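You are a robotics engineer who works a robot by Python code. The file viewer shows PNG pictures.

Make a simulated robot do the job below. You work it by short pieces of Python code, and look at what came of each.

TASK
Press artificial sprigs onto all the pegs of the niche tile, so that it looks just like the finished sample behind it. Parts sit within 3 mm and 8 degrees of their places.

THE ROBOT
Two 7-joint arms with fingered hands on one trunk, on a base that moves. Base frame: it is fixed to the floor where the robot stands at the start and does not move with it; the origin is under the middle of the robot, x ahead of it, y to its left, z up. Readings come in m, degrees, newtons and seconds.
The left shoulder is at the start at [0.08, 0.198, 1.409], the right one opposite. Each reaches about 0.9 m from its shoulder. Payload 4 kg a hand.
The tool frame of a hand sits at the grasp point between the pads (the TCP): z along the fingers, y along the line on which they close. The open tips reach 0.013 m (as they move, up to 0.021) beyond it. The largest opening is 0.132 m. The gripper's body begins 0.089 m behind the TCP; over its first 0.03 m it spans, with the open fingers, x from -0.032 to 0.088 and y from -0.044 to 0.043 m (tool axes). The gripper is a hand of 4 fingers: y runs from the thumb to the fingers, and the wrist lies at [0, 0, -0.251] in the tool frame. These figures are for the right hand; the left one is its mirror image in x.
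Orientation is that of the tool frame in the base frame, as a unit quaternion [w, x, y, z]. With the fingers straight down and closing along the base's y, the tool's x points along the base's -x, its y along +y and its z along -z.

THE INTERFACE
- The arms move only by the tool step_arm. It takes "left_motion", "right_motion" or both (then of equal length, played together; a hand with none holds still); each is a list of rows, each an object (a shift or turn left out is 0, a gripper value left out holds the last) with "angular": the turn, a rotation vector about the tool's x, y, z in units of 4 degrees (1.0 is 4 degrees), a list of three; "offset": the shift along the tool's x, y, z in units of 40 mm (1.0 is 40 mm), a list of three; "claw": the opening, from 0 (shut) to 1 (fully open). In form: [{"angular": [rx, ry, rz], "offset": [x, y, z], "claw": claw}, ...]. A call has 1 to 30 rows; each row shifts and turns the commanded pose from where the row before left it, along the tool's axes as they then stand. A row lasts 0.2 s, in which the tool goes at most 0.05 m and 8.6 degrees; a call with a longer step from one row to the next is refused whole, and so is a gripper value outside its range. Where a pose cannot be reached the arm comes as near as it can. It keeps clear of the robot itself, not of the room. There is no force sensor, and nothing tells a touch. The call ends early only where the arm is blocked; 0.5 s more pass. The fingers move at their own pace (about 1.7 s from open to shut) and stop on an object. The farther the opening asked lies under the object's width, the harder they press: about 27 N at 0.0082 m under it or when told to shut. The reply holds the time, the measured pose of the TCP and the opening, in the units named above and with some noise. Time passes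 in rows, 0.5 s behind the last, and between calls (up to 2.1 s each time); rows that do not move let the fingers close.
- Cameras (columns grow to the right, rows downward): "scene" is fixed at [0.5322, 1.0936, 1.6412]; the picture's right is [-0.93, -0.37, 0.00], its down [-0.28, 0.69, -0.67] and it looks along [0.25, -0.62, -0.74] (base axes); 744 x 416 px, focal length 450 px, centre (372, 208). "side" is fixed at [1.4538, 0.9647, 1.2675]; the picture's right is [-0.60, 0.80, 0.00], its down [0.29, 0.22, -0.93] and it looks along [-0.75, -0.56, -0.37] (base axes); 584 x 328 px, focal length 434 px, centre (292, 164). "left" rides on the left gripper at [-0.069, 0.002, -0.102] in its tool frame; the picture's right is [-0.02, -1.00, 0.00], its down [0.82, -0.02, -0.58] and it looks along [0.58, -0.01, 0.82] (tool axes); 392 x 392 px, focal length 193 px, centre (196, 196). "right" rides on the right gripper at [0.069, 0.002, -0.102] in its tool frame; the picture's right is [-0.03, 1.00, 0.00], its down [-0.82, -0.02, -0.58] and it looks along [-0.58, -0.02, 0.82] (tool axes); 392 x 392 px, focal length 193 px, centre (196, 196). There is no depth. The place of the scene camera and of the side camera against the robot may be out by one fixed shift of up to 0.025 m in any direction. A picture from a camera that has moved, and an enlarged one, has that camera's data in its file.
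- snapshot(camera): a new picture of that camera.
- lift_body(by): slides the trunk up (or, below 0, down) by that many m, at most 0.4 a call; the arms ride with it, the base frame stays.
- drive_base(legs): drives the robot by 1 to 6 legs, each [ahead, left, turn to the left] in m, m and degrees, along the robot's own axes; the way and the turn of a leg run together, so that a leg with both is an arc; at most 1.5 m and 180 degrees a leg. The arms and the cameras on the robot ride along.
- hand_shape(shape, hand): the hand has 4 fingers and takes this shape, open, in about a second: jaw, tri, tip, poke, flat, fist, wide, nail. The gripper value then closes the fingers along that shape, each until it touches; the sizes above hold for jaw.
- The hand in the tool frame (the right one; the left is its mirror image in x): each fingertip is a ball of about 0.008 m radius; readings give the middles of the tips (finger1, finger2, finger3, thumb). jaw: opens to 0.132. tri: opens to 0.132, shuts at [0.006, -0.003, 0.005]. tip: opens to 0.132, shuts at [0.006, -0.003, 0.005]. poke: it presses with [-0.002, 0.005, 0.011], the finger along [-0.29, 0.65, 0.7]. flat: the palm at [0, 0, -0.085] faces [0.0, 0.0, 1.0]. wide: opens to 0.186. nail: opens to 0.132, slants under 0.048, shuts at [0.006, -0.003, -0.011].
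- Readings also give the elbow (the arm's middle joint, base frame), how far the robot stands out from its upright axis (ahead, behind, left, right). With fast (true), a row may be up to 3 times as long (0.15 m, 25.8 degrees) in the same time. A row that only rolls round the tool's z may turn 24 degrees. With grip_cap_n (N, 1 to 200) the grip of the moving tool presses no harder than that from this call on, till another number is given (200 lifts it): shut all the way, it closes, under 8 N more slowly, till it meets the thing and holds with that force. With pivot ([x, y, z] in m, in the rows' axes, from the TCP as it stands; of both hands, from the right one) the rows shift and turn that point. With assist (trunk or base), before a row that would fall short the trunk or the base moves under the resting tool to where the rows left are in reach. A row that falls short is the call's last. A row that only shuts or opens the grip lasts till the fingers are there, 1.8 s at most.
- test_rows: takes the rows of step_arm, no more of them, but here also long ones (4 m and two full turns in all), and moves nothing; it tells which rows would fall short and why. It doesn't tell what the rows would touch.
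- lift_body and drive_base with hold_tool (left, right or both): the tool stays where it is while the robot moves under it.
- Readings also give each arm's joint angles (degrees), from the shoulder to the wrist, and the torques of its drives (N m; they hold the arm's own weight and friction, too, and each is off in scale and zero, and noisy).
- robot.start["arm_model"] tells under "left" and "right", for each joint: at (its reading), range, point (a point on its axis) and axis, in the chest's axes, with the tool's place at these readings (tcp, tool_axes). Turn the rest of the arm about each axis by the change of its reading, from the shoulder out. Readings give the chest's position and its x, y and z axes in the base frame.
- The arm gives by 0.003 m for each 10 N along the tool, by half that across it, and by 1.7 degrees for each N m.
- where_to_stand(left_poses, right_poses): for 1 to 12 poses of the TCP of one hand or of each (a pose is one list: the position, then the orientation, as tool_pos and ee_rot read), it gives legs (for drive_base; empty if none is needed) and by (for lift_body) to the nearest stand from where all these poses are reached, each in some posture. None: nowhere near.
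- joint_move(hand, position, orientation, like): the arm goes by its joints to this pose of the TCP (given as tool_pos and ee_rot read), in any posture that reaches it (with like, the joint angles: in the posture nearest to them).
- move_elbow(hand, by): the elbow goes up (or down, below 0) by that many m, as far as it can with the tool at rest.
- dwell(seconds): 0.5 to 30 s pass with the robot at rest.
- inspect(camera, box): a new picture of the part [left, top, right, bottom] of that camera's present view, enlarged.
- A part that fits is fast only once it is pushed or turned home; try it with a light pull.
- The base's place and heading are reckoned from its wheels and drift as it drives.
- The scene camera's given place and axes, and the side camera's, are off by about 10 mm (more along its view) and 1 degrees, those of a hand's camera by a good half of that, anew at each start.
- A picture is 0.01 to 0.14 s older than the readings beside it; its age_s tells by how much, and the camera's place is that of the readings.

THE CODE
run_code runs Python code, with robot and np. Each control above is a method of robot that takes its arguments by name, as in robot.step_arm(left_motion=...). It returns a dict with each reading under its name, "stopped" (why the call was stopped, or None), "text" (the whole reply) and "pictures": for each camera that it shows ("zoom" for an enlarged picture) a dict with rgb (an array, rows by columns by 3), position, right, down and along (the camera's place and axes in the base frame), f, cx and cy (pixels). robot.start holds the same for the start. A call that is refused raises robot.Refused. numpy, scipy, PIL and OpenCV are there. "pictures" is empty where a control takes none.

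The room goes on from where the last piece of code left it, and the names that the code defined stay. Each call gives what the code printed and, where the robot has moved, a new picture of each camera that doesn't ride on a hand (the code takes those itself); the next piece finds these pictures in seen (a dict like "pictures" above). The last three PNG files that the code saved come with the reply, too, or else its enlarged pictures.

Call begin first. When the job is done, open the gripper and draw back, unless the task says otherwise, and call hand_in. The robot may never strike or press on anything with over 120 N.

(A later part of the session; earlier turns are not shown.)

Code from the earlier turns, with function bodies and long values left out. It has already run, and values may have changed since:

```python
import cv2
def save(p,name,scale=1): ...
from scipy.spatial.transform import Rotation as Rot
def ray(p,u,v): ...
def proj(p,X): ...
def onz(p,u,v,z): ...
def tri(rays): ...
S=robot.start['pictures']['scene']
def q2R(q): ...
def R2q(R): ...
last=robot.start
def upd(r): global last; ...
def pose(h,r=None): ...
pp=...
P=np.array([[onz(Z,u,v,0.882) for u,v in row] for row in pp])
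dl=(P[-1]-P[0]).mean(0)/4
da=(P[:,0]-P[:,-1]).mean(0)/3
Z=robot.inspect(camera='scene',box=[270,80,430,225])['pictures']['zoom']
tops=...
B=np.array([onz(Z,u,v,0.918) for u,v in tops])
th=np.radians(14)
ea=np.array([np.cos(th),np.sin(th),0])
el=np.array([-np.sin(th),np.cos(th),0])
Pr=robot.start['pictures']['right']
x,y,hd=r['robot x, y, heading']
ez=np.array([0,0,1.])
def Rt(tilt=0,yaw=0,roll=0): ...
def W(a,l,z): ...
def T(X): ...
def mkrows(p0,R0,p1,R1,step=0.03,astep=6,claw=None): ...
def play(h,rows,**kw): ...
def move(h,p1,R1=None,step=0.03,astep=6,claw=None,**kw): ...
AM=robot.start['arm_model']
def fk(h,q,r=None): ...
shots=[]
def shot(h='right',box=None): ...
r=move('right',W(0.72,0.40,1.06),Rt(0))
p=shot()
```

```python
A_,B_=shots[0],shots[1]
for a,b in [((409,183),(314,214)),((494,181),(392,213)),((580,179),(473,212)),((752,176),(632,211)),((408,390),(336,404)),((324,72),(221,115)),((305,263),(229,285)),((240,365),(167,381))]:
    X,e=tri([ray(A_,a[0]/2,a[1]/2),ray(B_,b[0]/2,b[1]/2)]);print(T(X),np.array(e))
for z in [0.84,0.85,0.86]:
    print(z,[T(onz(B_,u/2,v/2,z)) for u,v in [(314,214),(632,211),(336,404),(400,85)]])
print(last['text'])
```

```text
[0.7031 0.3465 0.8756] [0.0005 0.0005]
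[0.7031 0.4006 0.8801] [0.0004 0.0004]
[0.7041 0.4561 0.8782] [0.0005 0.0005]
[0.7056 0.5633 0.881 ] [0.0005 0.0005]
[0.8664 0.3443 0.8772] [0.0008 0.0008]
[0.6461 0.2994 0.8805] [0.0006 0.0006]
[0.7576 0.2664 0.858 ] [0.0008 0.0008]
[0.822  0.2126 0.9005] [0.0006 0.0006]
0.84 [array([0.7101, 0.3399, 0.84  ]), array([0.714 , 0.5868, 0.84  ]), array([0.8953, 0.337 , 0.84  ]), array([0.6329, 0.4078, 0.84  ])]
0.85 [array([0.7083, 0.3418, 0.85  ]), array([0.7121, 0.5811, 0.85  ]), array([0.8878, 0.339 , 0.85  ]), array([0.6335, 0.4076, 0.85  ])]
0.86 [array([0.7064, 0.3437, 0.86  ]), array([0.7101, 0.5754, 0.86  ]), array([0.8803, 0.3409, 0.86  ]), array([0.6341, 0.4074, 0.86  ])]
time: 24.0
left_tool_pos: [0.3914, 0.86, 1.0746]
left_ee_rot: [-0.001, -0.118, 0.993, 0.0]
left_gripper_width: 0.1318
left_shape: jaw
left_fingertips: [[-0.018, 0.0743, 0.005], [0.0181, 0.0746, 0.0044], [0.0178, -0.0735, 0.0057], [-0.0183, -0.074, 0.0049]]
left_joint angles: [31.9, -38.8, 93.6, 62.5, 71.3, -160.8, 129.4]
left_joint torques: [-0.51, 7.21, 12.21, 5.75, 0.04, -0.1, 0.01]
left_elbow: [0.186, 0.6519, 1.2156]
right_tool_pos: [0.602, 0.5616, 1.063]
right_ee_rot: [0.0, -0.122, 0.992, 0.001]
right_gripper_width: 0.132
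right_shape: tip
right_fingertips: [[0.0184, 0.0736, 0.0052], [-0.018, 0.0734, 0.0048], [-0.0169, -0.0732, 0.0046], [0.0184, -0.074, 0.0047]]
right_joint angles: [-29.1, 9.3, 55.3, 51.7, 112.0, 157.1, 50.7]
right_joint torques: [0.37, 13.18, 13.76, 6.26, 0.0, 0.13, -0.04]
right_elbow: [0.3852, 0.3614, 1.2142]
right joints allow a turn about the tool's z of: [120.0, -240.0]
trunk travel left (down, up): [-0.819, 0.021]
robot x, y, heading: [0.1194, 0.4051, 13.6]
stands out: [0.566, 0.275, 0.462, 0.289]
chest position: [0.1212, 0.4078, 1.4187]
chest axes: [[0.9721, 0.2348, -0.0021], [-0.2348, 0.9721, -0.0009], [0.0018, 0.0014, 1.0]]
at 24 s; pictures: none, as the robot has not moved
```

```python
r=move('right',W(0.68,0.40,1.13),Rt(15))
r=upd(robot.drive_base(legs=[[0.07,0,0]]));print(r['stopped'],r['robot x, y, heading'])
r=upd(robot.lift_body(by=-0.08));print(r['text'])
def testpath(h,targets):
    p0,R0=pose(h);rows=[]
    for p1,R1 in targets:
        rows+=mkrows(p0,R0,p1,R1,step=0.15,astep=25);p0,R0=p1,R1
    return robot.test_rows(**{h+'_motion':rows})['text']
Rw=Rt(30)
print(testpath('right',[(W(0.72,0.345,0.92),Rw),(W(0.72,0.565,0.92),Rw),(W(0.885,0.565,0.92),Rw),(W(1.035,0.22,0.905),Rw),(W(1.035,0.02,0.905),Rw),(W(0.97,-0.12,0.905),Rw),(W(0.83,-0.12,0.905),Rw),(W(0.83,0.22,0.905),Rw)]))
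```

```text
move err [-2.1708 -1.5459 -1.9   ] 0.3801479203914962
None [0.188, 0.4222, 13.4]
time: 28.2
left_tool_pos: [0.4596, 0.8763, 0.9955]
left_ee_rot: [0.0, -0.119, 0.993, -0.001]
left_gripper_width: 0.1318
left_shape: jaw
left_fingertips: [[-0.018, 0.0743, 0.005], [0.0181, 0.0746, 0.0044], [0.0178, -0.0735, 0.0057], [-0.0183, -0.074, 0.0049]]
left_joint angles: [31.8, -35.5, 85.7, 67.7, 73.5, -163.2, 131.7]
left_joint torques: [0.03, 7.62, 12.29, 5.94, 0.05, 0.0, -0.02]
left_elbow: [0.2555, 0.6711, 1.1384]
right_tool_pos: [0.6304, 0.5683, 1.0477]
right_ee_rot: [0.13, -0.122, 0.984, 0.015]
right_gripper_width: 0.132
right_shape: tip
right_fingertips: [[0.0184, 0.0736, 0.0052], [-0.018, 0.0734, 0.0048], [-0.0169, -0.0732, 0.0046], [0.0184, -0.074, 0.0047]]
right_joint angles: [-36.3, -11.5, 71.3, 67.5, 106.3, 152.6, 56.7]
right_joint torques: [-0.02, 10.69, 12.41, 5.61, -0.25, -0.1, -0.08]
right_elbow: [0.3942, 0.3498, 1.1337]
trunk travel left (down, up): [-0.76, 0.08]
robot x, y, heading: [0.1876, 0.4221, 13.4]
stands out: [0.495, 0.275, 0.462, 0.297]
chest position: [0.1885, 0.4221, 1.3529]
chest axes: [[0.9719, 0.2353, -0.0017], [-0.2353, 0.9719, -0.0009], [0.0014, 0.0013, 1.0]]
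right hand would fall short: row 10, 11, 12, 13 (row 10: joint 5 at its end (1 is at the shoulder); short by 0.02 m and 0.0 degrees; another posture of the arm reaches the last pose; with assist the robot looks for a place from which the rows are in reach)
right fingertips at the last pose, as now bent (base frame): [[0.722, 0.483, 0.892], [0.752, 0.491, 0.91], [0.788, 0.347, 0.909], [0.757, 0.34, 0.891]]
at 28 s; pictures: scene, side
```

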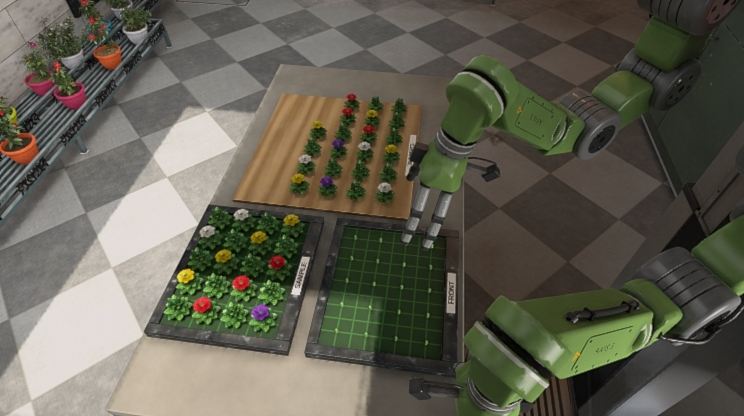

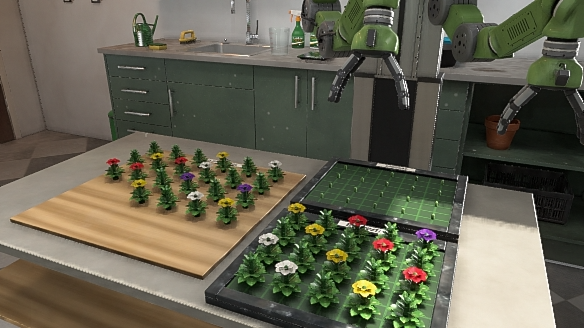

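```python
from scipy.optimize import least_squares
def ik(h,p,R,q0,wreg=0.0002):
    rg=np.array(AM[h]['range']);mid=rg.mean(1)
    def f(q):
        pp,RR,_=fk(h,q)
        return np.r_[(pp-p)*10,Rot.from_matrix(R.T@RR).as_rotvec(),wreg*(q-mid)/(rg[:,1]-rg[:,0])*np.array([0,1,1,1,0,0,0])]
    s=least_squares(f,np.clip(q0,rg[:,0]+.1,rg[:,1]-.1),bounds=(rg[:,0],rg[:,1]),x_scale=50)
    return s.x,np.linalg.norm(s.fun[:6])
tg=[(0.72,0.345,0.92),(0.72,0.565,0.92),(0.885,0.565,0.92),(0.885,0.345,0.92),(1.035,0.22,0.905),(1.035,0.02,0.905),(0.97,-0.12,0.905),(0.83,-0.12,0.905),(0.83,0.22,0.905)]
for q0 in [[-30,0,60,60,106,150,50],[-30,0,60,60,50,-120,-50]]:
    q=np.array(q0,float)
    for t in tg:
        q,e=ik('right',W(*t),Rt(30),q);print(t,np.round(q),round(e,4))
    print()
```

```text
(0.72, 0.345, 0.92) [-38. -26.  40. 100. 127. 108.  89.] 0.0
(0.72, 0.565, 0.92) [-60.  10.  28.  69. 118. 112. 109.] 0.0
(0.885, 0.565, 0.92) [-46.  37.  16.  42. 133.  88. 111.] 0.0
(0.885, 0.345, 0.92) [-25.   5.  29.  76. 138.  99.  83.] 0.0
(1.035, 0.22, 0.905) [ -6.  33.  17.  45. 155.  77.  75.] 0.0
(1.035, 0.02, 0.905) [ 14.  50. -12.  57. 164.  78.  53.] 0.0275
(0.97, -0.12, 0.905) [ 28.  49. -12.  61. 164.  85.  38.] 0.099
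(0.83, -0.12, 0.905) [ 39.  26. -12.  97. 164. 106.  20.] 0.0158
(0.83, 0.22, 0.905) [-10. -13.  32.  93. 145.  99.  68.] 0.0

(0.72, 0.345, 0.92) [ -38.  -24.   37.  102.   17. -109.  -21.] 0.0
(0.72, 0.565, 0.92) [ -60.   12.   25.   72.   11. -112.    2.] 0.0
(0.885, 0.565, 0.92) [-46.  37.  16.  42.   4. -88. -17.] 0.0
(0.885, 0.345, 0.92) [-25.   5.  29.  76.  18. -99. -37.] 0.0
(1.035, 0.22, 0.905) [ -6.  33.  17.  45.  18. -77. -62.] 0.0
(1.035, 0.02, 0.905) [ 14.  39.  14.  39.  29. -74. -86.] 0.0
(0.97, -0.12, 0.905) [  30.   37.   15.   41.   39.  -80. -101.] 0.0
(0.83, -0.12, 0.905) [  39.    6.   30.   71.   50. -100.  -97.] 0.0
(0.83, 0.22, 0.905) [ -10.  -11.   28.   96.   26. -100.  -51.] 0.0
at 28 s; pictures: none, as the robot has not moved
```

```python
r=move('right',W(0.80,0.30,1.12),Rt(30))
q,e=ik('right',W(0.80,0.30,1.12),Rt(30),[-30,0,60,60,50,-120,-50]);print(q,e,last['right_joint angles'])
try:
    r=upd(robot.joint_move(hand='right',position=list(W(0.80,0.30,1.12)),orientation=R2q(Rt(30)),like=list(q)))
    print(r['text'])
except robot.Refused as ex: print(ex)
print(testpath('right',[(W(0.72,0.345,0.92),Rw),(W(0.72,0.565,0.92),Rw),(W(0.885,0.565,0.92),Rw),(W(1.035,0.22,0.905),Rw),(W(1.035,0.02,0.905),Rw),(W(0.97,-0.12,0.905),Rw),(W(0.83,-0.12,0.905),Rw),(W(0.83,0.22,0.905),Rw)]))
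```

```text
[ -23.7728   -2.4304   51.6036   97.4115   61.3058 -164.       -1.3632] 4.654803837197537e-09 [-23.4, -17.2, 73.7, 82.9, 110.9, 144.2, 48.5]
time: 35.9
left_tool_pos: [0.4596, 0.8761, 0.9955]
left_ee_rot: [0.0, -0.119, 0.993, -0.001]
left_gripper_width: 0.1318
left_shape: jaw
left_fingertips: [[-0.018, 0.0743, 0.005], [0.0181, 0.0746, 0.0044], [0.0178, -0.0735, 0.0057], [-0.0183, -0.074, 0.0049]]
left_joint angles: [31.8, -37.8, 92.8, 63.2, 75.2, -165.0, 133.4]
left_joint torques: [-0.67, 7.18, 11.98, 6.05, 0.03, -0.03, -0.01]
left_elbow: [0.2553, 0.6738, 1.1359]
right_tool_pos: [0.7037, 0.4841, 1.12]
right_ee_rot: [0.258, -0.119, 0.958, 0.031]
right_gripper_width: 0.132
right_shape: tip
right_fingertips: [[0.0184, 0.0736, 0.0052], [-0.018, 0.0734, 0.0048], [-0.0169, -0.0732, 0.0046], [0.0184, -0.074, 0.0047]]
right_joint angles: [-23.6, -22.8, 87.9, 71.8, 41.1, -138.8, -20.6]
right_joint torques: [-0.35, 9.01, 12.57, 4.65, -0.28, 0.2, -0.05]
right_elbow: [0.3888, 0.3098, 1.1384]
trunk travel left (down, up): [-0.76, 0.08]
robot x, y, heading: [0.1875, 0.4221, 13.4]
stands out: [0.548, 0.275, 0.461, 0.295]
chest position: [0.1889, 0.4218, 1.3341]
chest axes: [[0.9719, 0.2353, -0.0014], [-0.2353, 0.9719, -0.0006], [0.0012, 0.0009, 1.0]]
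every row is in reach
right fingertips at the last pose, as now bent (base frame): [[0.721, 0.484, 0.892], [0.751, 0.491, 0.91], [0.787, 0.347, 0.909], [0.756, 0.34, 0.891]]
at 36 s; pictures: scene, side
```

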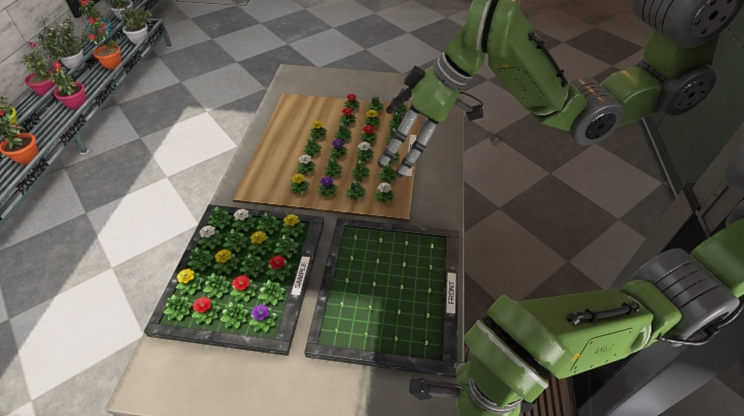

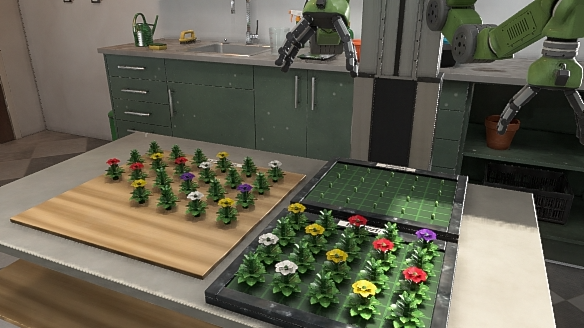

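```python
def shot(h='right',box=None,n=1):
    r=robot.snapshot(camera=h) if box is None else robot.inspect(camera=h,box=[float(b) for b in box])
    p=dict(r['pictures'][h if box is None else 'zoom']);p['cam']=h
    if h in('left','right'): p['tool']=pose(h)
    return p
cal=[]
poses=[((0.78,0.45,1.04),Rt(10)),((0.80,0.45,0.99),Rt(0)),((0.76,0.42,0.97),Rt(30)),((0.80,0.50,0.97),Rt(30,20)),((0.80,0.40,0.98),Rt(20,-25)),((0.80,0.45,1.0),Rt(10,45)),((0.80,0.45,1.0),Rt(10,0,15)),((0.80,0.45,1.0),Rt(10,0,-15)),((0.76,0.45,0.945),Rt(30)),((0.84,0.45,0.945),Rt(30)),((0.76,0.36,0.945),Rt(30)),((0.76,0.54,0.945),Rt(30))]
print(testpath('right',[(W(*p),R) for p,R in poses]))
for p,R in poses:
    r=move('right',W(*p),R)
    r=upd(robot.dwell(seconds=0.5))
    s=shot();cal.append(s)
    print(T(pose('right')[0]-W(*p))*1000,s['tool'][1].T@(s['position']-s['tool'][0]))
save(np.vstack([np.hstack([c['rgb'] for c in cal[i:i+4]]) for i in (0,4,8)]),'a.png')
ps=np.array([shot()['position'] for i in range(5)]);print(ps)
z=shot('right',[130,100,260,230]);print(z['rgb'].shape,z['f'],z['cx'],z['cy'])
```

```text
every row is in reach
right fingertips at the last pose, as now bent (base frame): [[0.576, 0.778, 0.932], [0.607, 0.785, 0.95], [0.642, 0.641, 0.95], [0.612, 0.634, 0.932]]
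[-0.9938  0.833   0.4   ] [ 0.0691  0.0029 -0.101 ]
move err [3.2844 0.242  0.6   ] 0.6160695556268899
[2.7509 0.1689 0.9   ] [ 0.0691  0.0004 -0.1016]
[-1.9779 -0.0065  0.3   ] [ 0.0674  0.0032 -0.1021]
[ 1.1915 -0.282  -1.    ] [ 0.0684  0.0021 -0.1026]
[-0.5642 -0.3291 -0.2   ] [ 0.0686  0.003  -0.1051]
[-0.0383  0.1429 -0.9   ] [ 0.0684  0.0021 -0.1032]
[0.4221 0.7495 0.1   ] [ 0.0681  0.0007 -0.1036]
[ 0.399  -0.9967  2.5   ] [ 0.0706  0.0029 -0.1014]
[-1.075  -0.3439  0.4   ] [ 0.0683  0.0036 -0.102 ]
[-0.8446  0.2647 -2.3   ] [ 0.0684  0.0035 -0.1027]
[-1.0429  0.5    -0.6   ] [ 0.0674  0.002  -0.1016]
move err [2.4077 1.7491 1.    ] 0.10618005322809723
[2.7959 1.6524 1.1   ] [ 0.0668  0.0016 -0.1007]
[[0.5037 0.6857 0.9999]
 [0.5037 0.6857 0.9999]
 [0.5037 0.6857 0.9999]
 [0.5037 0.6857 0.9999]
 [0.5037 0.6857 0.9999]]
(392, 392, 3) 582.5 199.0 289.5
at 63 s; pictures: scene, side, a.png
```

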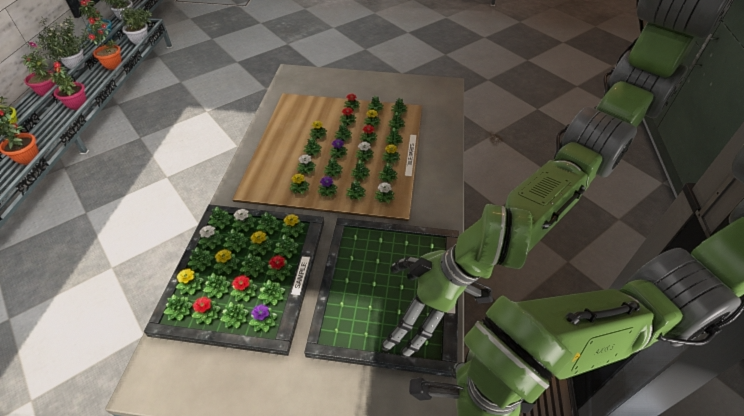

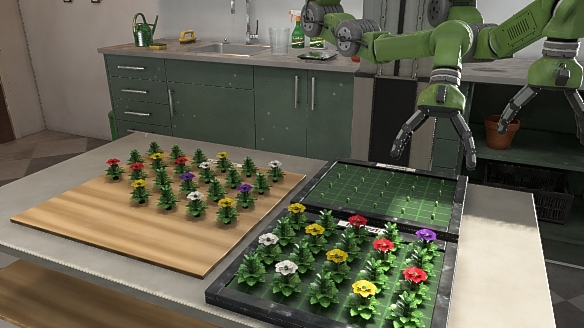

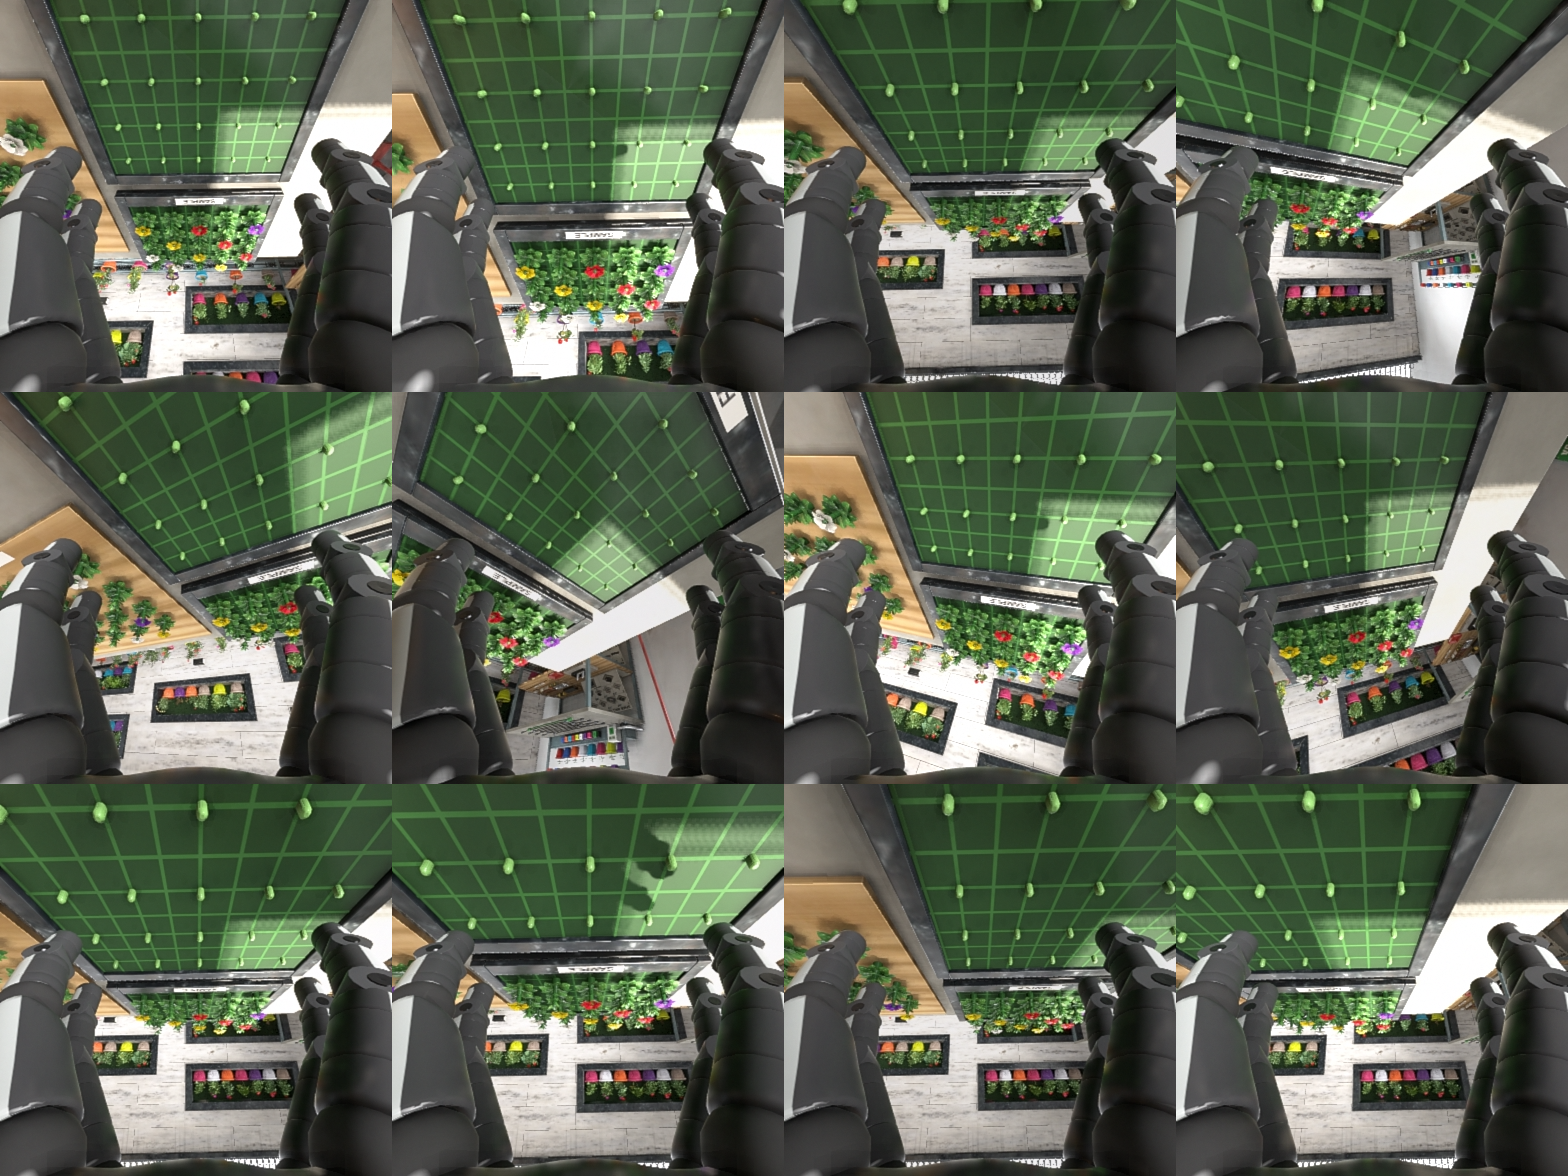

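```python
from scipy import ndimage as ndi
tile=dict(a=0.704,l=0.3455,z=0.869,yaw=0.0,p=0.0545)
def tilept(i,j,h=0,t=None):
    t=t or tile; c,s=np.cos(np.radians(t['yaw'])),np.sin(np.radians(t['yaw']))
    i=np.asarray(i,float);j=np.asarray(j,float)
    a=t['a']+t['p']*(c*i-s*j); l=t['l']+t['p']*(s*i+c*j)
    return a[...,None]*ea+l[...,None]*el+(t['z']+h+0*a)[...,None]*ez
def sample(img,uv):
    return cv2.remap(img,(uv[...,0]-0.5).astype(np.float32),(uv[...,1]-0.5).astype(np.float32),cv2.INTER_LINEAR,borderValue=0)
def detect(p,rad=0.010,thr=0.6):
    res=0.0004;n=25;m=int(rad/res)
    g=np.arange(-n,n+1)*res
    tm=np.maximum(np.exp(-(g[:,None]/0.0012)**2)+0*g[None],np.exp(-(g[None]/0.0012)**2)+0*g[:,None]).astype(np.float32)
    G=np.log(p['rgb'][...,1].astype(np.float32)+5);out=[]
    k=np.arange(-n-m,n+m+1)*res/tile['p'];H,Wd=G.shape
    for i in np.arange(0,3.1,0.5):
        for j in np.arange(0,4.1,0.5):
            if i%1==0 and j%1==0: continue
            I,J=np.meshgrid(i+k,j+k,indexing='ij');X=tilept(I,J)
            if ((X-p['position'])@p['along']).min()<0.02: continue
            uv=proj(p,X)
            if uv.min()<1 or uv[...,0].max()>Wd-1 or uv[...,1].max()>H-1: continue
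            c=cv2.matchTemplate(sample(G,uv),tm,cv2.TM_CCOEFF_NORMED)
            y,x=np.unravel_index(c.argmax(),c.shape)
            if c[y,x]<thr or min(x,y)==0 or max(x,y)==2*m: continue
            dy=0.5*(c[y-1,x]-c[y+1,x])/(c[y-1,x]-2*c[y,x]+c[y+1,x]);dx=0.5*(c[y,x-1]-c[y,x+1])/(c[y,x-1]-2*c[y,x]+c[y,x+1])
            u=proj(p,tilept(i+(y+dy-m)*res/tile['p'],j+(x+dx-m)*res/tile['p']))
            out.append((i,j,u[0],u[1],c[y,x]))
    return np.array(out).reshape(-1,5)
def camR(p): return np.c_[p['right'],p['down'],p['along']]
def corr(p,x):
    R=camR(p);U,_,Vt=np.linalg.svd(R);R=U@Vt
    q=dict(p);q['position']=np.array(p['position'])+R@x[:3];R=R@Rot.from_rotvec(x[3:6]).as_matrix()
    q['right'],q['down'],q['along']=R.T
    if len(x)>6:q['f']=p['f']*(1+x[6])
    return q
CC={'right':np.zeros(7),'left':np.zeros(7),'scene':np.zeros(7),'side':np.zeros(7)}
for it in range(3):
    dets=[detect(corr(c,CC['right']),rad=0.010 if it==0 else 0.004) for c in cal]
    def f(x):
        t=dict(a=x[7],l=x[8],z=x[9],yaw=x[10],p=x[11])
        return np.concatenate([(proj(corr(c,x[:7]),tilept(d[:,0],d[:,1],t=t))-d[:,2:4]).ravel() for c,d in zip(cal,dets)])
    s=least_squares(f,np.r_[CC['right'],tile['a'],tile['l'],tile['z'],tile['yaw'],tile['p']],loss='soft_l1',f_scale=0.5,x_scale=[.001]*3+[.005]*4+[.001]*3+[.3,.0003])
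    x=s.x;CC['right']=x[:7];tile=dict(a=x[7],l=x[8],z=x[9],yaw=x[10],p=x[11])
    print([len(d) for d in dets],x,np.sqrt(np.mean(s.fun**2)),np.median(abs(s.fun)))
for c,d in zip(cal,dets):
    q=corr(c,CC['right'])
    e=proj(q,tilept(d[:,0],d[:,1]))-d[:,2:4]
    s=least_squares(lambda x:(proj(corr(q,x),tilept(d[:,0],d[:,1]))-d[:,2:4]).ravel(),np.zeros(6),loss='soft_l1',f_scale=.3,x_scale=.001)
    print(np.median(e,0),e.std(0),T(camR(q)@s.x[:3])*1000,np.degrees(s.x[3:]),s.fun.std())
```

```text
[34, 36, 33, 15, 19, 28, 25, 25, 32, 14, 21, 21] [-0.0012  0.003   0.0056 -0.0058  0.002   0.0047  0.0037  0.7108  0.3467  0.8703 -0.8694  0.0546] 1.0814198212320212 0.44397173130919043
[33, 35, 34, 16, 20, 29, 29, 32, 33, 14, 25, 25] [-0.0013  0.0027  0.006  -0.0072  0.0025  0.0051 -0.      0.7108  0.3465  0.8702 -0.8445  0.0546] 0.7178618039308677 0.4828469107506379
[33, 35, 34, 16, 20, 29, 29, 33, 33, 14, 25, 25] [-0.0013  0.0027  0.006  -0.0073  0.0026  0.0051  0.0001  0.7107  0.3465  0.8702 -0.8406  0.0546] 0.7176709233162416 0.48889998001307333
[-0.4468  0.5751] [0.2188 0.1008] [ 1.6394 -0.089   1.7886] [ 0.3093 -0.0794 -0.1028] 0.0678746843549866
[ 0.8491 -0.0241] [0.2597 0.1501] [1.016  1.5398 0.9272] [ 0.2805 -0.1183 -0.1072] 0.10724518969526017
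[-0.7699 -0.4324] [0.2401 0.2124] [ 0.6834 -0.394  -0.0755] [ 0.2292 -0.107   0.0071] 0.12851682788969013
[0.6297 0.5359] [0.1815 0.3869] [1.1032 0.7395 1.2689] [ 0.3373 -0.0355  0.1936] 0.14907154270697362
[-0.4554 -0.0647] [0.5073 0.3367] [ 1.602  -0.2093 -0.5812] [ 0.28   -0.1692 -0.1434] 0.09521776529590767
[-0.269  -0.1616] [0.1377 0.1198] [0.1267 0.6796 0.4302] [ 0.1923 -0.1674 -0.0329] 0.08988502197681722
[ 0.5103 -1.6908] [0.1236 0.2648] [-0.0283  0.5388 -0.8927] [ 0.3137  0.0324 -0.1796] 0.11090369983987616
[1.1992 0.3754] [0.3621 0.3607] [1.6075 1.2277 0.1098] [ 0.2939 -0.0096 -0.0166] 0.11764646252246959
[-0.3912 -0.289 ] [0.1594 0.1464] [ 0.2922 -0.3361  0.1751] [ 0.1823 -0.0095 -0.0327] 0.12188802718597036
[-0.1316  0.7141] [0.1748 0.1692] [0.2559 0.0972 0.9128] [ 0.1    -0.0309 -0.0865] 0.09634820034313403
[0.926  0.5033] [0.2714 0.293 ] [0.7858 0.7631 1.2058] [ 0.3013 -0.0015  0.027 ] 0.12540183216570144
[-0.3188 -0.2322] [0.4054 0.2403] [-0.3844 -0.0112  1.0418] [ 0.205  -0.0287 -0.0018] 0.1628949211483354
at 63 s; pictures: none, as the robot has not moved
```

```python
def pnp(p,d,t=None):
    s=least_squares(lambda x:(proj(corr(p,x),tilept(d[:,0],d[:,1],t=t))-d[:,2:4]).ravel(),np.zeros(6),loss='soft_l1',f_scale=.3,x_scale=.001)
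    return corr(p,s.x),s.fun.std()
def ortho(R): U,_,Vt=np.linalg.svd(R);return U@Vt
def rv(R): return Rot.from_matrix(R).as_rotvec()
def nominal(cs):
    tn=np.mean([c['tool'][1].T@(c['position']-c['tool'][0]) for c in cs],0)
    return tn,ortho(np.mean([c['tool'][1].T@camR(c) for c in cs],0))
tn,Rn=nominal(cal);print(tn,Rn)
def handeye(cal,dets,tn,Rn,tile,fixtile=False):
    N=len(cal)
    base=[pnp(corr(c,CC[c['cam']]),d)[0] for c,d in zip(cal,dets)]
    def f(x,split=False):
        t=tile if fixtile else dict(a=x[7],l=x[8],z=x[9],yaw=x[10],p=x[11]);out=[];e1=[];e2=[]
        for k,(c,d) in enumerate(zip(cal,dets)):
            q=corr(base[k],np.r_[x[12+6*k:18+6*k],0]);q['f']=c['f']*(1+x[6])
            out.append((proj(q,tilept(d[:,0],d[:,1],t=t))-d[:,2:4]).ravel()/0.15)
            a=corr(c,x[:6]);e1.append(np.r_[a['position']-q['position'],rv(camR(q).T@camR(a))])
            b=dict(c);b['position']=c['tool'][0]+c['tool'][1]@tn;b['right'],b['down'],b['along']=(c['tool'][1]@Rn).T
            b=corr(b,x[:6]);e2.append(np.r_[b['position']-q['position'],rv(camR(q).T@camR(b))])
        if split: return np.array(e1),np.array(e2)
        w=np.array([1/.0007]*3+[1/.002]*3)
        return np.concatenate(out+[(np.array(e1)*w).ravel(),(np.array(e2)*w).ravel()])
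    s=least_squares(f,np.r_[CC[cal[0]['cam']],tile['a'],tile['l'],tile['z'],tile['yaw'],tile['p'],np.zeros(6*N)],loss='soft_l1',f_scale=2,x_scale='jac')
    return s,f(s.x,True)
s,(e1,e2)=handeye(cal,dets,tn,Rn,tile)
x=s.x;print(x[:12]*1000);print(np.sqrt(np.diag(np.linalg.pinv(s.jac.T@s.jac)))[:12]*1000)
print(e1.std(0)*1000,e2.std(0)*1000);print(np.c_[e1[:,:3],e2[:,:3]]*1000)
CC['right']=x[:7];tile=dict(a=x[7],l=x[8],z=x[9],yaw=x[10],p=x[11])
```

```text
[ 0.0684  0.0023 -0.1023] [[-0.0248 -0.8158 -0.5778]
 [ 0.9997 -0.021  -0.0133]
 [-0.0013 -0.578   0.8161]]
[   -0.9772     1.9586     6.9069    -3.4463    -1.7095     6.6263    -0.6894   710.0088   345.9857   867.8964 -1068.7487    54.8395]
[  0.5984   0.7264   0.7442   0.6117   1.8305   1.2583   0.6408   0.6086   0.6653   0.8609 122.1335   0.156 ]
[0.6335 0.5314 0.7602 0.6248 0.9193 1.1914] [0.6297 0.5665 0.7058 1.2587 1.0798 1.3761]
[[-0.9628  0.2122 -1.366  -0.3595 -0.2361  0.0021]
 [-0.393  -1.037  -0.4619 -0.1023  0.9923  0.2533]
 [ 0.2469  0.7861  0.7585 -0.4344 -0.2912  0.4566]
 [-0.154  -0.2612 -0.2749 -0.1749  0.0082 -0.553 ]
 [-0.7096  0.5426  1.3343  0.3613 -0.2791 -1.2338]
 [ 0.1169  0.1095 -0.0207  0.0077  0.3809 -0.8557]
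 [ 0.6063 -0.3074  1.3417  0.299   0.9153 -0.3247]
 [-1.087  -0.6847  0.3317  1.1271 -0.9452  1.4036]
 [ 0.4879  0.6998  0.5403  0.5974 -0.5621  0.7183]
 [ 0.0687  0.4748 -0.3252  0.5535 -0.6327 -0.6255]
 [ 0.6434 -0.1114 -0.397  -0.6486 -0.0791 -0.3315]
 [ 0.9635  0.0758 -0.2758 -1.3516  0.2599  0.3202]]
at 63 s; pictures: none, as the robot has not moved
```

```python
NOM={'right':(tn,Rn)}
def mount(h):
    tn,Rn=NOM[h];x=CC[h]
    return tn+Rn@x[:3],Rn@Rot.from_rotvec(x[3:6]).as_matrix()
def tool_from_cam(q):
    tm,Rm=mount(q['cam']);R=camR(q)@Rm.T
    return q['position']-R@tm,R
def cam_from_tool(p,P,R):
    tm,Rm=mount(p['cam']);q=dict(p);q['position']=P+R@tm;q['right'],q['down'],q['along']=(R@Rm).T;q['f']=p['f']*(1+CC[p['cam']][6]);return q
def tilepose(h='right'):
    c=corr(shot(h),CC[h]);d=detect(c,rad=0.004);q,sd=pnp(c,d)
    return tool_from_cam(q)+(len(d),sd)
def avgpose(h,n=6):
    ps=[];Rs=[]
    for i in range(n):
        upd(robot.dwell(seconds=0.5));p,R=pose(h);ps.append(p);Rs.append(R)
        c=corr(shot(h),CC[h])
        if h in NOM:
            p,R=tool_from_cam(c);ps.append(p);Rs.append(R)
    return np.mean(ps,0),ortho(np.mean(Rs,0))
CMD={}
CMD['right']=avgpose('right',8)
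def go(h,p1,R1=None,step=0.03,astep=6,claw=None,**kw):
    p0,R0=CMD[h];p1=np.asarray(p1,float)
    if R1 is None:R1=R0
    r=play(h,mkrows(p0,R0,p1,R1,step,astep,claw),**kw);CMD[h]=(p1,R1)
    p,R=pose(h);e=(p-p1)*1000;ae=np.degrees(np.linalg.norm(rv(R1.T@R)))
    if np.linalg.norm(e)>3 or ae>1.5: print('go err',T(e),ae)
    return r
for t in [(0.76,0.45,0.95),(0.76,0.45,0.95),(0.76,0.45,0.95),(0.76,0.452,0.95),(0.762,0.452,0.95),(0.76,0.45,0.95),(0.76,0.36,0.95),(0.76,0.45,0.95),(0.84,0.45,0.95),(0.76,0.45,0.95),(0.76,0.45,1.0),(0.76,0.45,0.95)]:
    go('right',W(*t),Rw)
    p,R,n,sd=tilepose()
    print(t,T(p-W(*t))*1000,np.degrees(rv(Rw.T@R)),n,round(sd,2),T(pose('right')[0]-W(*t))*1000,last['chest position'][2])
```

```text
(0.76, 0.45, 0.95) [-1.2049 -1.29    1.3918] [-0.0657 -0.0577 -0.2326] 33 0.11 [-1.0019 -0.8774  1.8   ] 1.3461
(0.76, 0.45, 0.95) [-1.2495 -1.0866  0.8942] [ 0.1454 -0.0988 -0.244 ] 34 0.12 [-1.0506 -0.6591  1.3   ] 1.3459
(0.76, 0.45, 0.95) [-1.3313 -1.233   0.9219] [ 0.1463 -0.1048 -0.2379] 34 0.12 [-1.099  -0.8532  1.3   ] 1.3459
go err [-2.1421 -2.4901  0.3   ] 0.27340780925408553
(0.76, 0.452, 0.95) [-1.3707 -1.2854  0.3166] [ 0.155  -0.0911 -0.2195] 35 0.13 [-2.1421 -2.4901  0.3   ] 1.3459
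(0.762, 0.452, 0.95) [-2.1529 -1.422  -0.4552] [ 0.156  -0.0646 -0.2385] 33 0.13 [-1.4994 -0.9847  0.7   ] 1.3459
go err [-3.0871 -1.8003 -0.3   ] 0.2362152995892785
(0.76, 0.45, 0.95) [-2.0632 -1.2311 -0.0574] [ 0.1492 -0.0903 -0.2434] 35 0.13 [-3.0871 -1.8003 -0.3   ] 1.3459
(0.76, 0.36, 0.95) [-0.2696 -0.5936 -0.4539] [-0.0326 -0.0501 -0.2355] 25 0.11 [-0.3142 -1.1245 -0.6   ] 1.3459
(0.76, 0.45, 0.95) [-0.3398  0.4505 -0.5335] [ 0.4281 -0.1135 -0.2209] 33 0.13 [-2.0942  0.5286 -0.8   ] 1.3458
go err [-2.3718 -0.9004 -1.7   ] 0.30840960012116964
(0.84, 0.45, 0.95) [-2.0053 -0.844   0.1168] [ 0.1732 -0.0856 -0.2337] 15 0.12 [-2.3718 -0.9004 -1.7   ] 1.3453
(0.76, 0.45, 0.95) [-1.6577 -1.3297 -1.2735] [ 0.1102 -0.3122 -0.2148] 35 0.13 [-2.1421 -0.4901 -1.2   ] 1.3453
(0.76, 0.45, 1.0) [-1.26   -0.4508 -0.539 ] [ 0.0689 -0.1012 -0.2535] 35 0.12 [-1.9241 -0.0291 -0.2   ] 1.3453
(0.76, 0.45, 0.95) [-1.4341 -1.0057 -1.4118] [ 0.2191 -0.0483 -0.219 ] 35 0.13 [-2.4329 -0.8298 -1.2   ] 1.3453
at 78 s; pictures: scene, side
```

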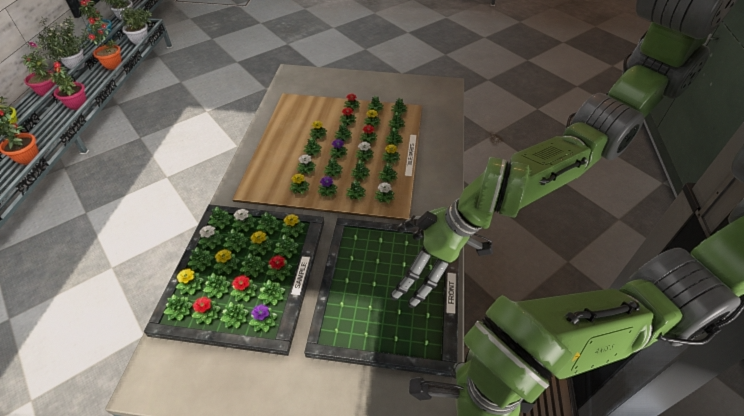

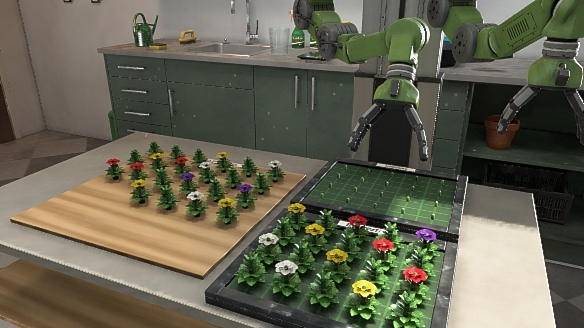

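```python
def zoomat(cam,X,half,p=None):
    # enlarged picture centred on the world point X
    p=p or shot(cam);u=proj(corr(p,CC[cam]),X);H,Wd=p['rgb'].shape[:2]
    hw=half*Wd/H
    u0=np.clip(u[0],hw,Wd-hw);v0=np.clip(u[1],half,H-half)
    return corr(shot(cam,[round(u0-hw),round(v0-half),round(u0-hw)+round(2*hw),round(v0-half)+round(2*half)]),CC[cam])
def up(p,flip=True): return p['rgb'][::-1,::-1] if flip else p['rgb']
go('right',W(0.80,0.45,1.0),Rw)
go('right',W(1.0,0.45,1.02),Rt(12))
p=shot();ims=[]
for X in [W(1.02,0.40,0.89),W(1.02,0.51,0.89),W(1.13,0.40,0.89),W(1.13,0.51,0.89)]:
    ims.append(up(zoomat('right',X,62,p)))
save(np.vstack([np.hstack([ims[3],ims[2]]),np.hstack([ims[1],ims[0]])]),'a.png',1.3)
go('right',W(0.80,0.30,1.0),Rw)
go('right',W(0.80,0.215,0.945),Rw)
p=shot();z=zoomat('right',W(0.822,0.215,0.88),40,p);z2=zoomat('right',W(0.89,0.215,0.88),33,p)
save(np.hstack([up(p),up(z),up(z2)]),'b.png',1.3)
```

```text
go err [-3.1175 -1.4598 -1.5   ] 0.2529273779112285
go err [-7.3925  0.6528 -3.1   ] 0.5432639086152695
go err [-7.7754 -2.8292 -0.7   ] 0.5753713921839984
go err [-5.1766 -0.411  -2.5   ] 0.4830171843129531
at 85 s; pictures: scene, side, a.png, b.png
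```

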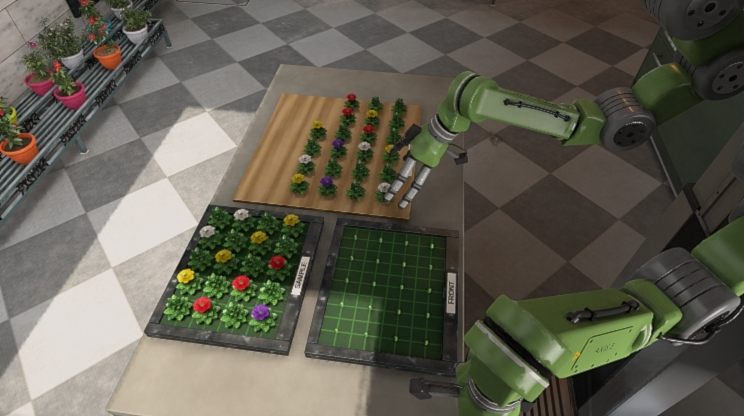

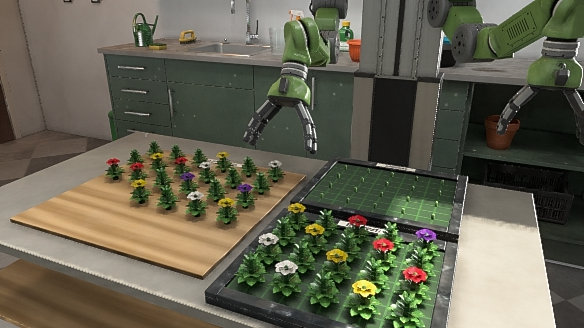

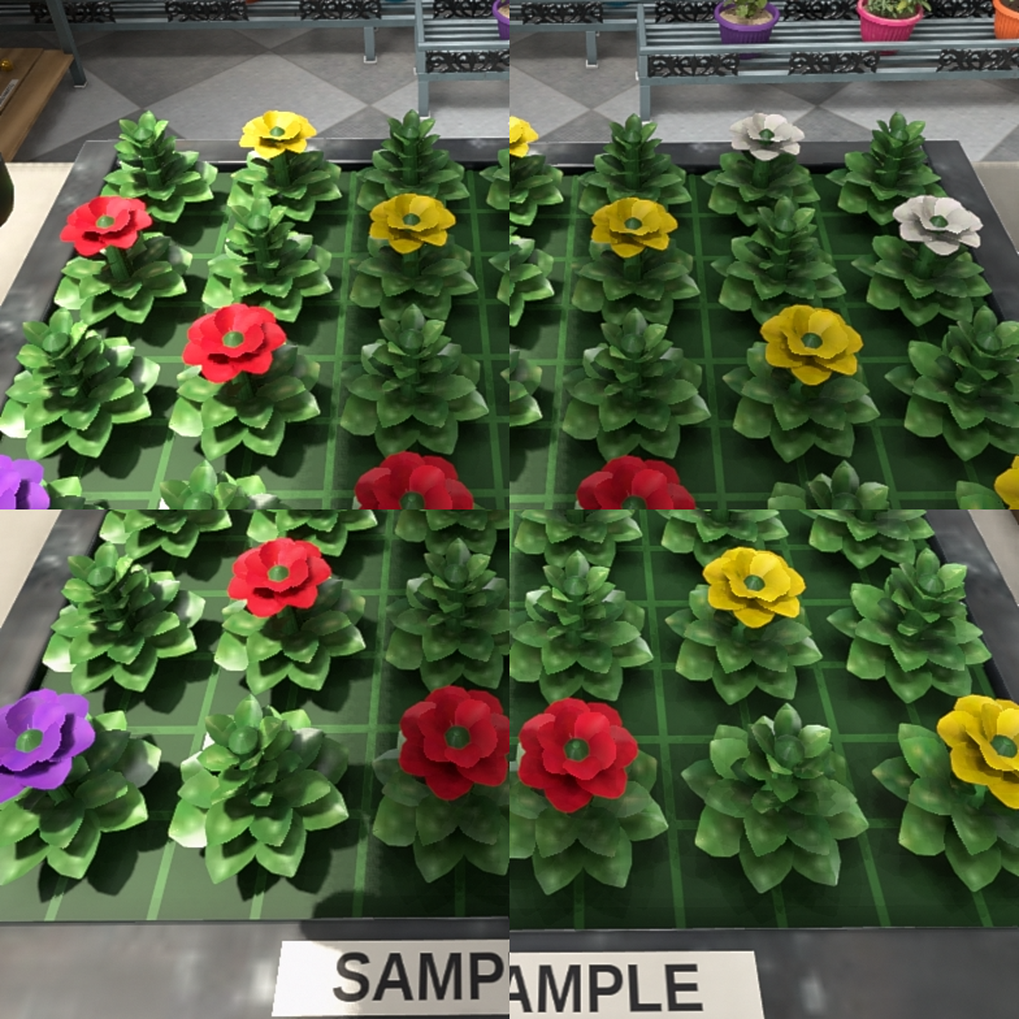

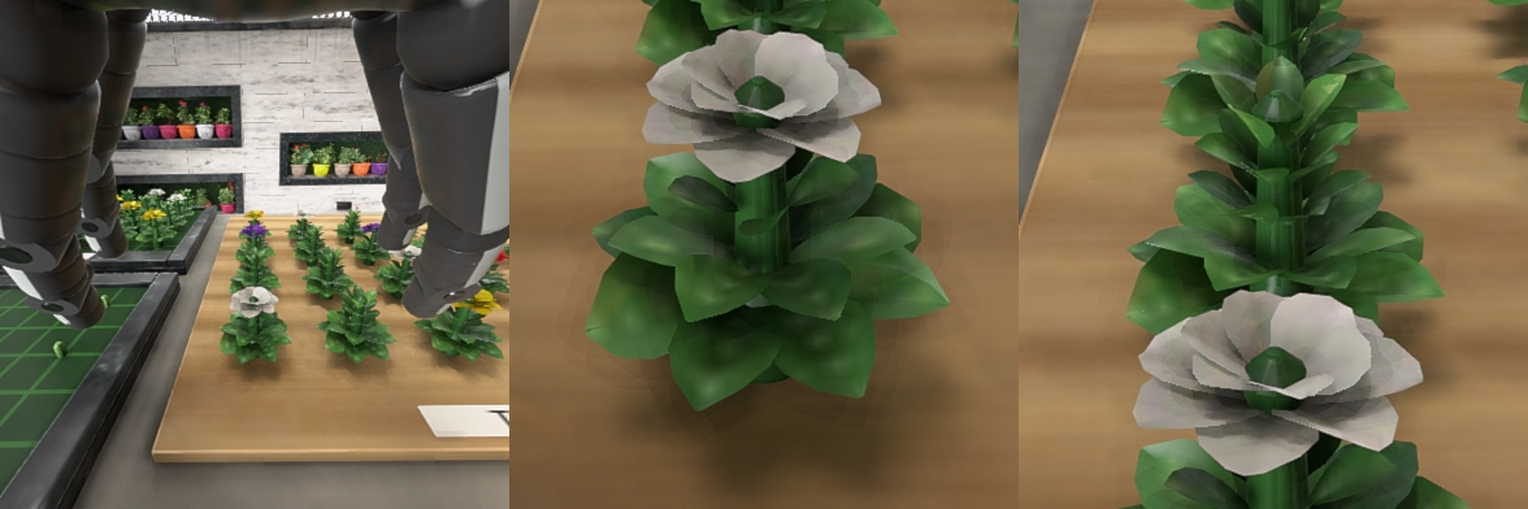

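```python
CMD['right']=avgpose('right',6);print(T(CMD['right'][0]),np.degrees(rv(Rw.T@CMD['right'][1])))
Rz180=np.diag([-1.,-1,1])
rng=np.random.default_rng(0)
for tilt,yaw in [(55,-90),(55,-80)]:
  RL=Rt(tilt,yaw)@Rz180
  for t in [(0.71,0.68,0.94),(0.87,0.68,0.94)]:
    sols=[]
    for q0 in [[40,0,60,60,70,-120,100],[40,0,60,60,-70,120,100],[40,0,60,60,70,-120,-100],[40,0,60,60,-70,120,-100],[40,0,60,60,140,-120,0],[40,0,60,60,-140,120,0]]:
        q,e=ik('left',W(*t),RL,np.array(q0,float))
        if e<1e-3 and not any(np.abs(q-s)[4:].max()<25 for s in sols): sols.append(q);print(tilt,yaw,t,np.round(q),np.round(T(np.array(fk('left',q)[2]))[[3,5]],2).tolist())
print(T(pose('left')[0]),last['left_joint angles'])
```

```text
[0.7951 0.2145 0.943 ] [ 0.0327 -0.3542 -0.2193]
55 -90 (0.71, 0.68, 0.94) [  44.    3.   70.    8.  117. -164. -141.] [[0.49, 0.68, 1.16], [0.71, 0.89, 1.08]]
55 -80 (0.71, 0.68, 0.94) [  46.   -6.   66.   29.  123. -164. -129.] [[0.46, 0.66, 1.13], [0.67, 0.88, 1.08]]
55 -80 (0.87, 0.68, 0.94) [  35.   44.    8.   32.  101. -135. -149.] [[0.59, 0.71, 1.15], [0.83, 0.88, 1.08]]
[0.6571 0.739  0.9949] [31.7, -36.2, 88.2, 66.0, 73.9, -163.7, 132.2]
at 88 s; pictures: scene, side
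```

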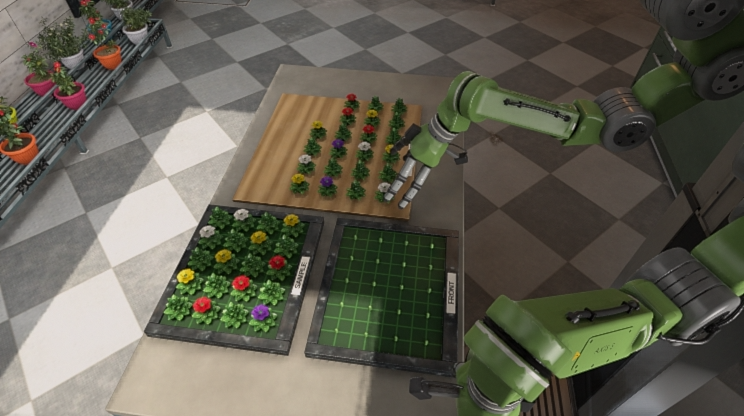

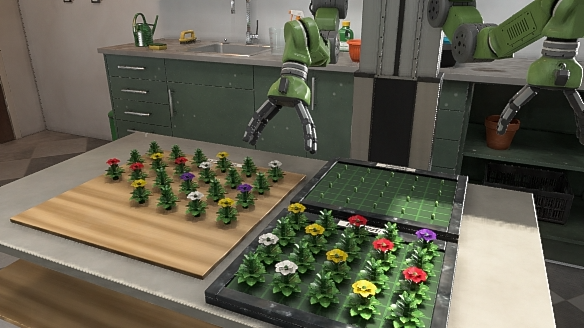

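```python
for tilt,yaw in [(45,-75),(45,-65),(40,-75),(50,-65)]:
  RL=Rt(tilt,yaw)@Rz180
  for t in [(0.70,0.66,0.92),(0.87,0.66,0.92)]:
    sols=[]
    for q0 in [[40,0,60,60,100,-140,-140],[40,0,60,60,-70,120,100],[40,0,60,60,160,120,-100],[40,0,60,60,-160,120,-100]]:
        q,e=ik('left',W(*t),RL,np.array(q0,float))
        if e<1e-3 and not any(np.abs(q-s)[4:].max()<25 for s in sols): sols.append(q);print(tilt,yaw,t,np.round(q),np.round(T(np.array(fk('left',q)[2]))[[3,5]],2).tolist(),T(W(*t)+RL@[-0.069,0,-0.102]))
print(T(np.array([onz(corr(cal[0],CC['right']),*uv,0.857) for uv in [(370,103)]])))
Sx=seen['scene']
print([T(onz(Sx,*uv,0.875)) for uv in [(463,412),(107,412),(463,77),(281,65)]])
```

```text
45 -75 (0.7, 0.66, 0.92) [  43.  -13.   50.   65.  119. -164. -118.] [[0.43, 0.62, 1.07], [0.65, 0.83, 1.1]] [0.6687 0.7768 0.9433]
45 -75 (0.7, 0.66, 0.92) [ 43. -13.  50.  65. 151. 164. -86.] [[0.43, 0.62, 1.07], [0.65, 0.83, 1.1]] [0.6687 0.7768 0.9433]
45 -75 (0.87, 0.66, 0.92) [  31.   29.   18.   47.   92. -131. -141.] [[0.56, 0.68, 1.11], [0.82, 0.83, 1.1]] [0.8387 0.7768 0.9433]
45 -65 (0.7, 0.66, 0.92) [  45.  -12.   36.   83.  115. -156. -114.] [[0.41, 0.61, 1.04], [0.62, 0.82, 1.1]] [0.6489 0.7696 0.9433]
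45 -65 (0.7, 0.66, 0.92) [ 45. -10.  32.  85. 159. 158. -70.] [[0.41, 0.61, 1.04], [0.62, 0.82, 1.1]] [0.6489 0.7696 0.9433]
45 -65 (0.87, 0.66, 0.92) [  32.   20.   22.   56.   89. -125. -135.] [[0.53, 0.66, 1.09], [0.79, 0.82, 1.1]] [0.8189 0.7696 0.9433]
40 -75 (0.7, 0.66, 0.92) [  41.  -14.   50.   69.  115. -164. -116.] [[0.43, 0.62, 1.07], [0.66, 0.82, 1.11]] [0.6694 0.7744 0.9538]
40 -75 (0.7, 0.66, 0.92) [ 41. -14.  50.  69. 147. 164. -85.] [[0.43, 0.62, 1.07], [0.66, 0.82, 1.11]] [0.6694 0.7744 0.9538]
40 -75 (0.87, 0.66, 0.92) [  29.   27.   20.   50.   88. -132. -138.] [[0.56, 0.67, 1.11], [0.83, 0.82, 1.11]] [0.8394 0.7744 0.9538]
50 -65 (0.7, 0.66, 0.92) [  47.  -10.   34.   80.  119. -156. -116.] [[0.41, 0.61, 1.04], [0.62, 0.83, 1.08]] [0.6482 0.771  0.9327]
50 -65 (0.7, 0.66, 0.92) [ 47.  -9.  31.  83. 164. 158. -71.] [[0.41, 0.61, 1.04], [0.62, 0.83, 1.08]] [0.6482 0.771  0.9327]
50 -65 (0.87, 0.66, 0.92) [  33.   21.   21.   53.   93. -123. -138.] [[0.53, 0.67, 1.09], [0.79, 0.83, 1.08]] [0.8182 0.771  0.9327]
[[0.8026 0.6847 0.857 ]]
[array([0.6673, 0.6729, 0.875 ]), array([1.2408, 0.752 , 0.875 ]), array([ 0.67  , -0.3264,  0.875 ]), array([ 1.247 , -0.3173,  0.875 ])]
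at 88 s; pictures: none, as the robot has not moved
```

```python
RL=Rt(45,-68)@Rz180
q,e=ik('left',W(0.74,0.70,1.0),RL,np.array([45,-12,36,83,115,-150,-114.]));print(q,e)
try:
    r=upd(robot.joint_move(hand='left',position=list(W(0.74,0.70,1.0)),orientation=R2q(RL),like=list(q)))
    print(r['stopped'],r['left_joint angles'],T(pose('left')[0]))
    CMD['left']=(W(0.74,0.70,1.0),RL)
    calL=[shot('left')]
    for t,R in [((0.78,0.66,0.98),Rt(30,-68)@Rz180),((0.80,0.66,0.95),RL),((0.76,0.66,0.935),RL)]:
        go('left',W(*t),R);upd(robot.dwell(seconds=0.5));calL.append(shot('left'));print(last['left_joint angles'])
    save(np.hstack([up(c) for c in calL]),'a.png')
except robot.Refused as ex: print(ex)
```

```text
[  44.8942   -9.365    66.7463   50.0497  122.0406 -163.9918 -108.6732] 2.3499188979413005e-08
None [45.0, -11.8, 70.3, 46.1, 114.5, -157.2, -117.3] [0.7411 0.7    1.0006]
[30.7, -10.4, 65.3, 56.2, 91.3, -146.7, -117.1]
[36.1, -2.3, 52.5, 50.5, 97.6, -136.8, -130.1]
[39.2, -10.8, 56.0, 55.0, 99.7, -140.1, -130.4]
at 98 s; pictures: scene, side, a.png
```

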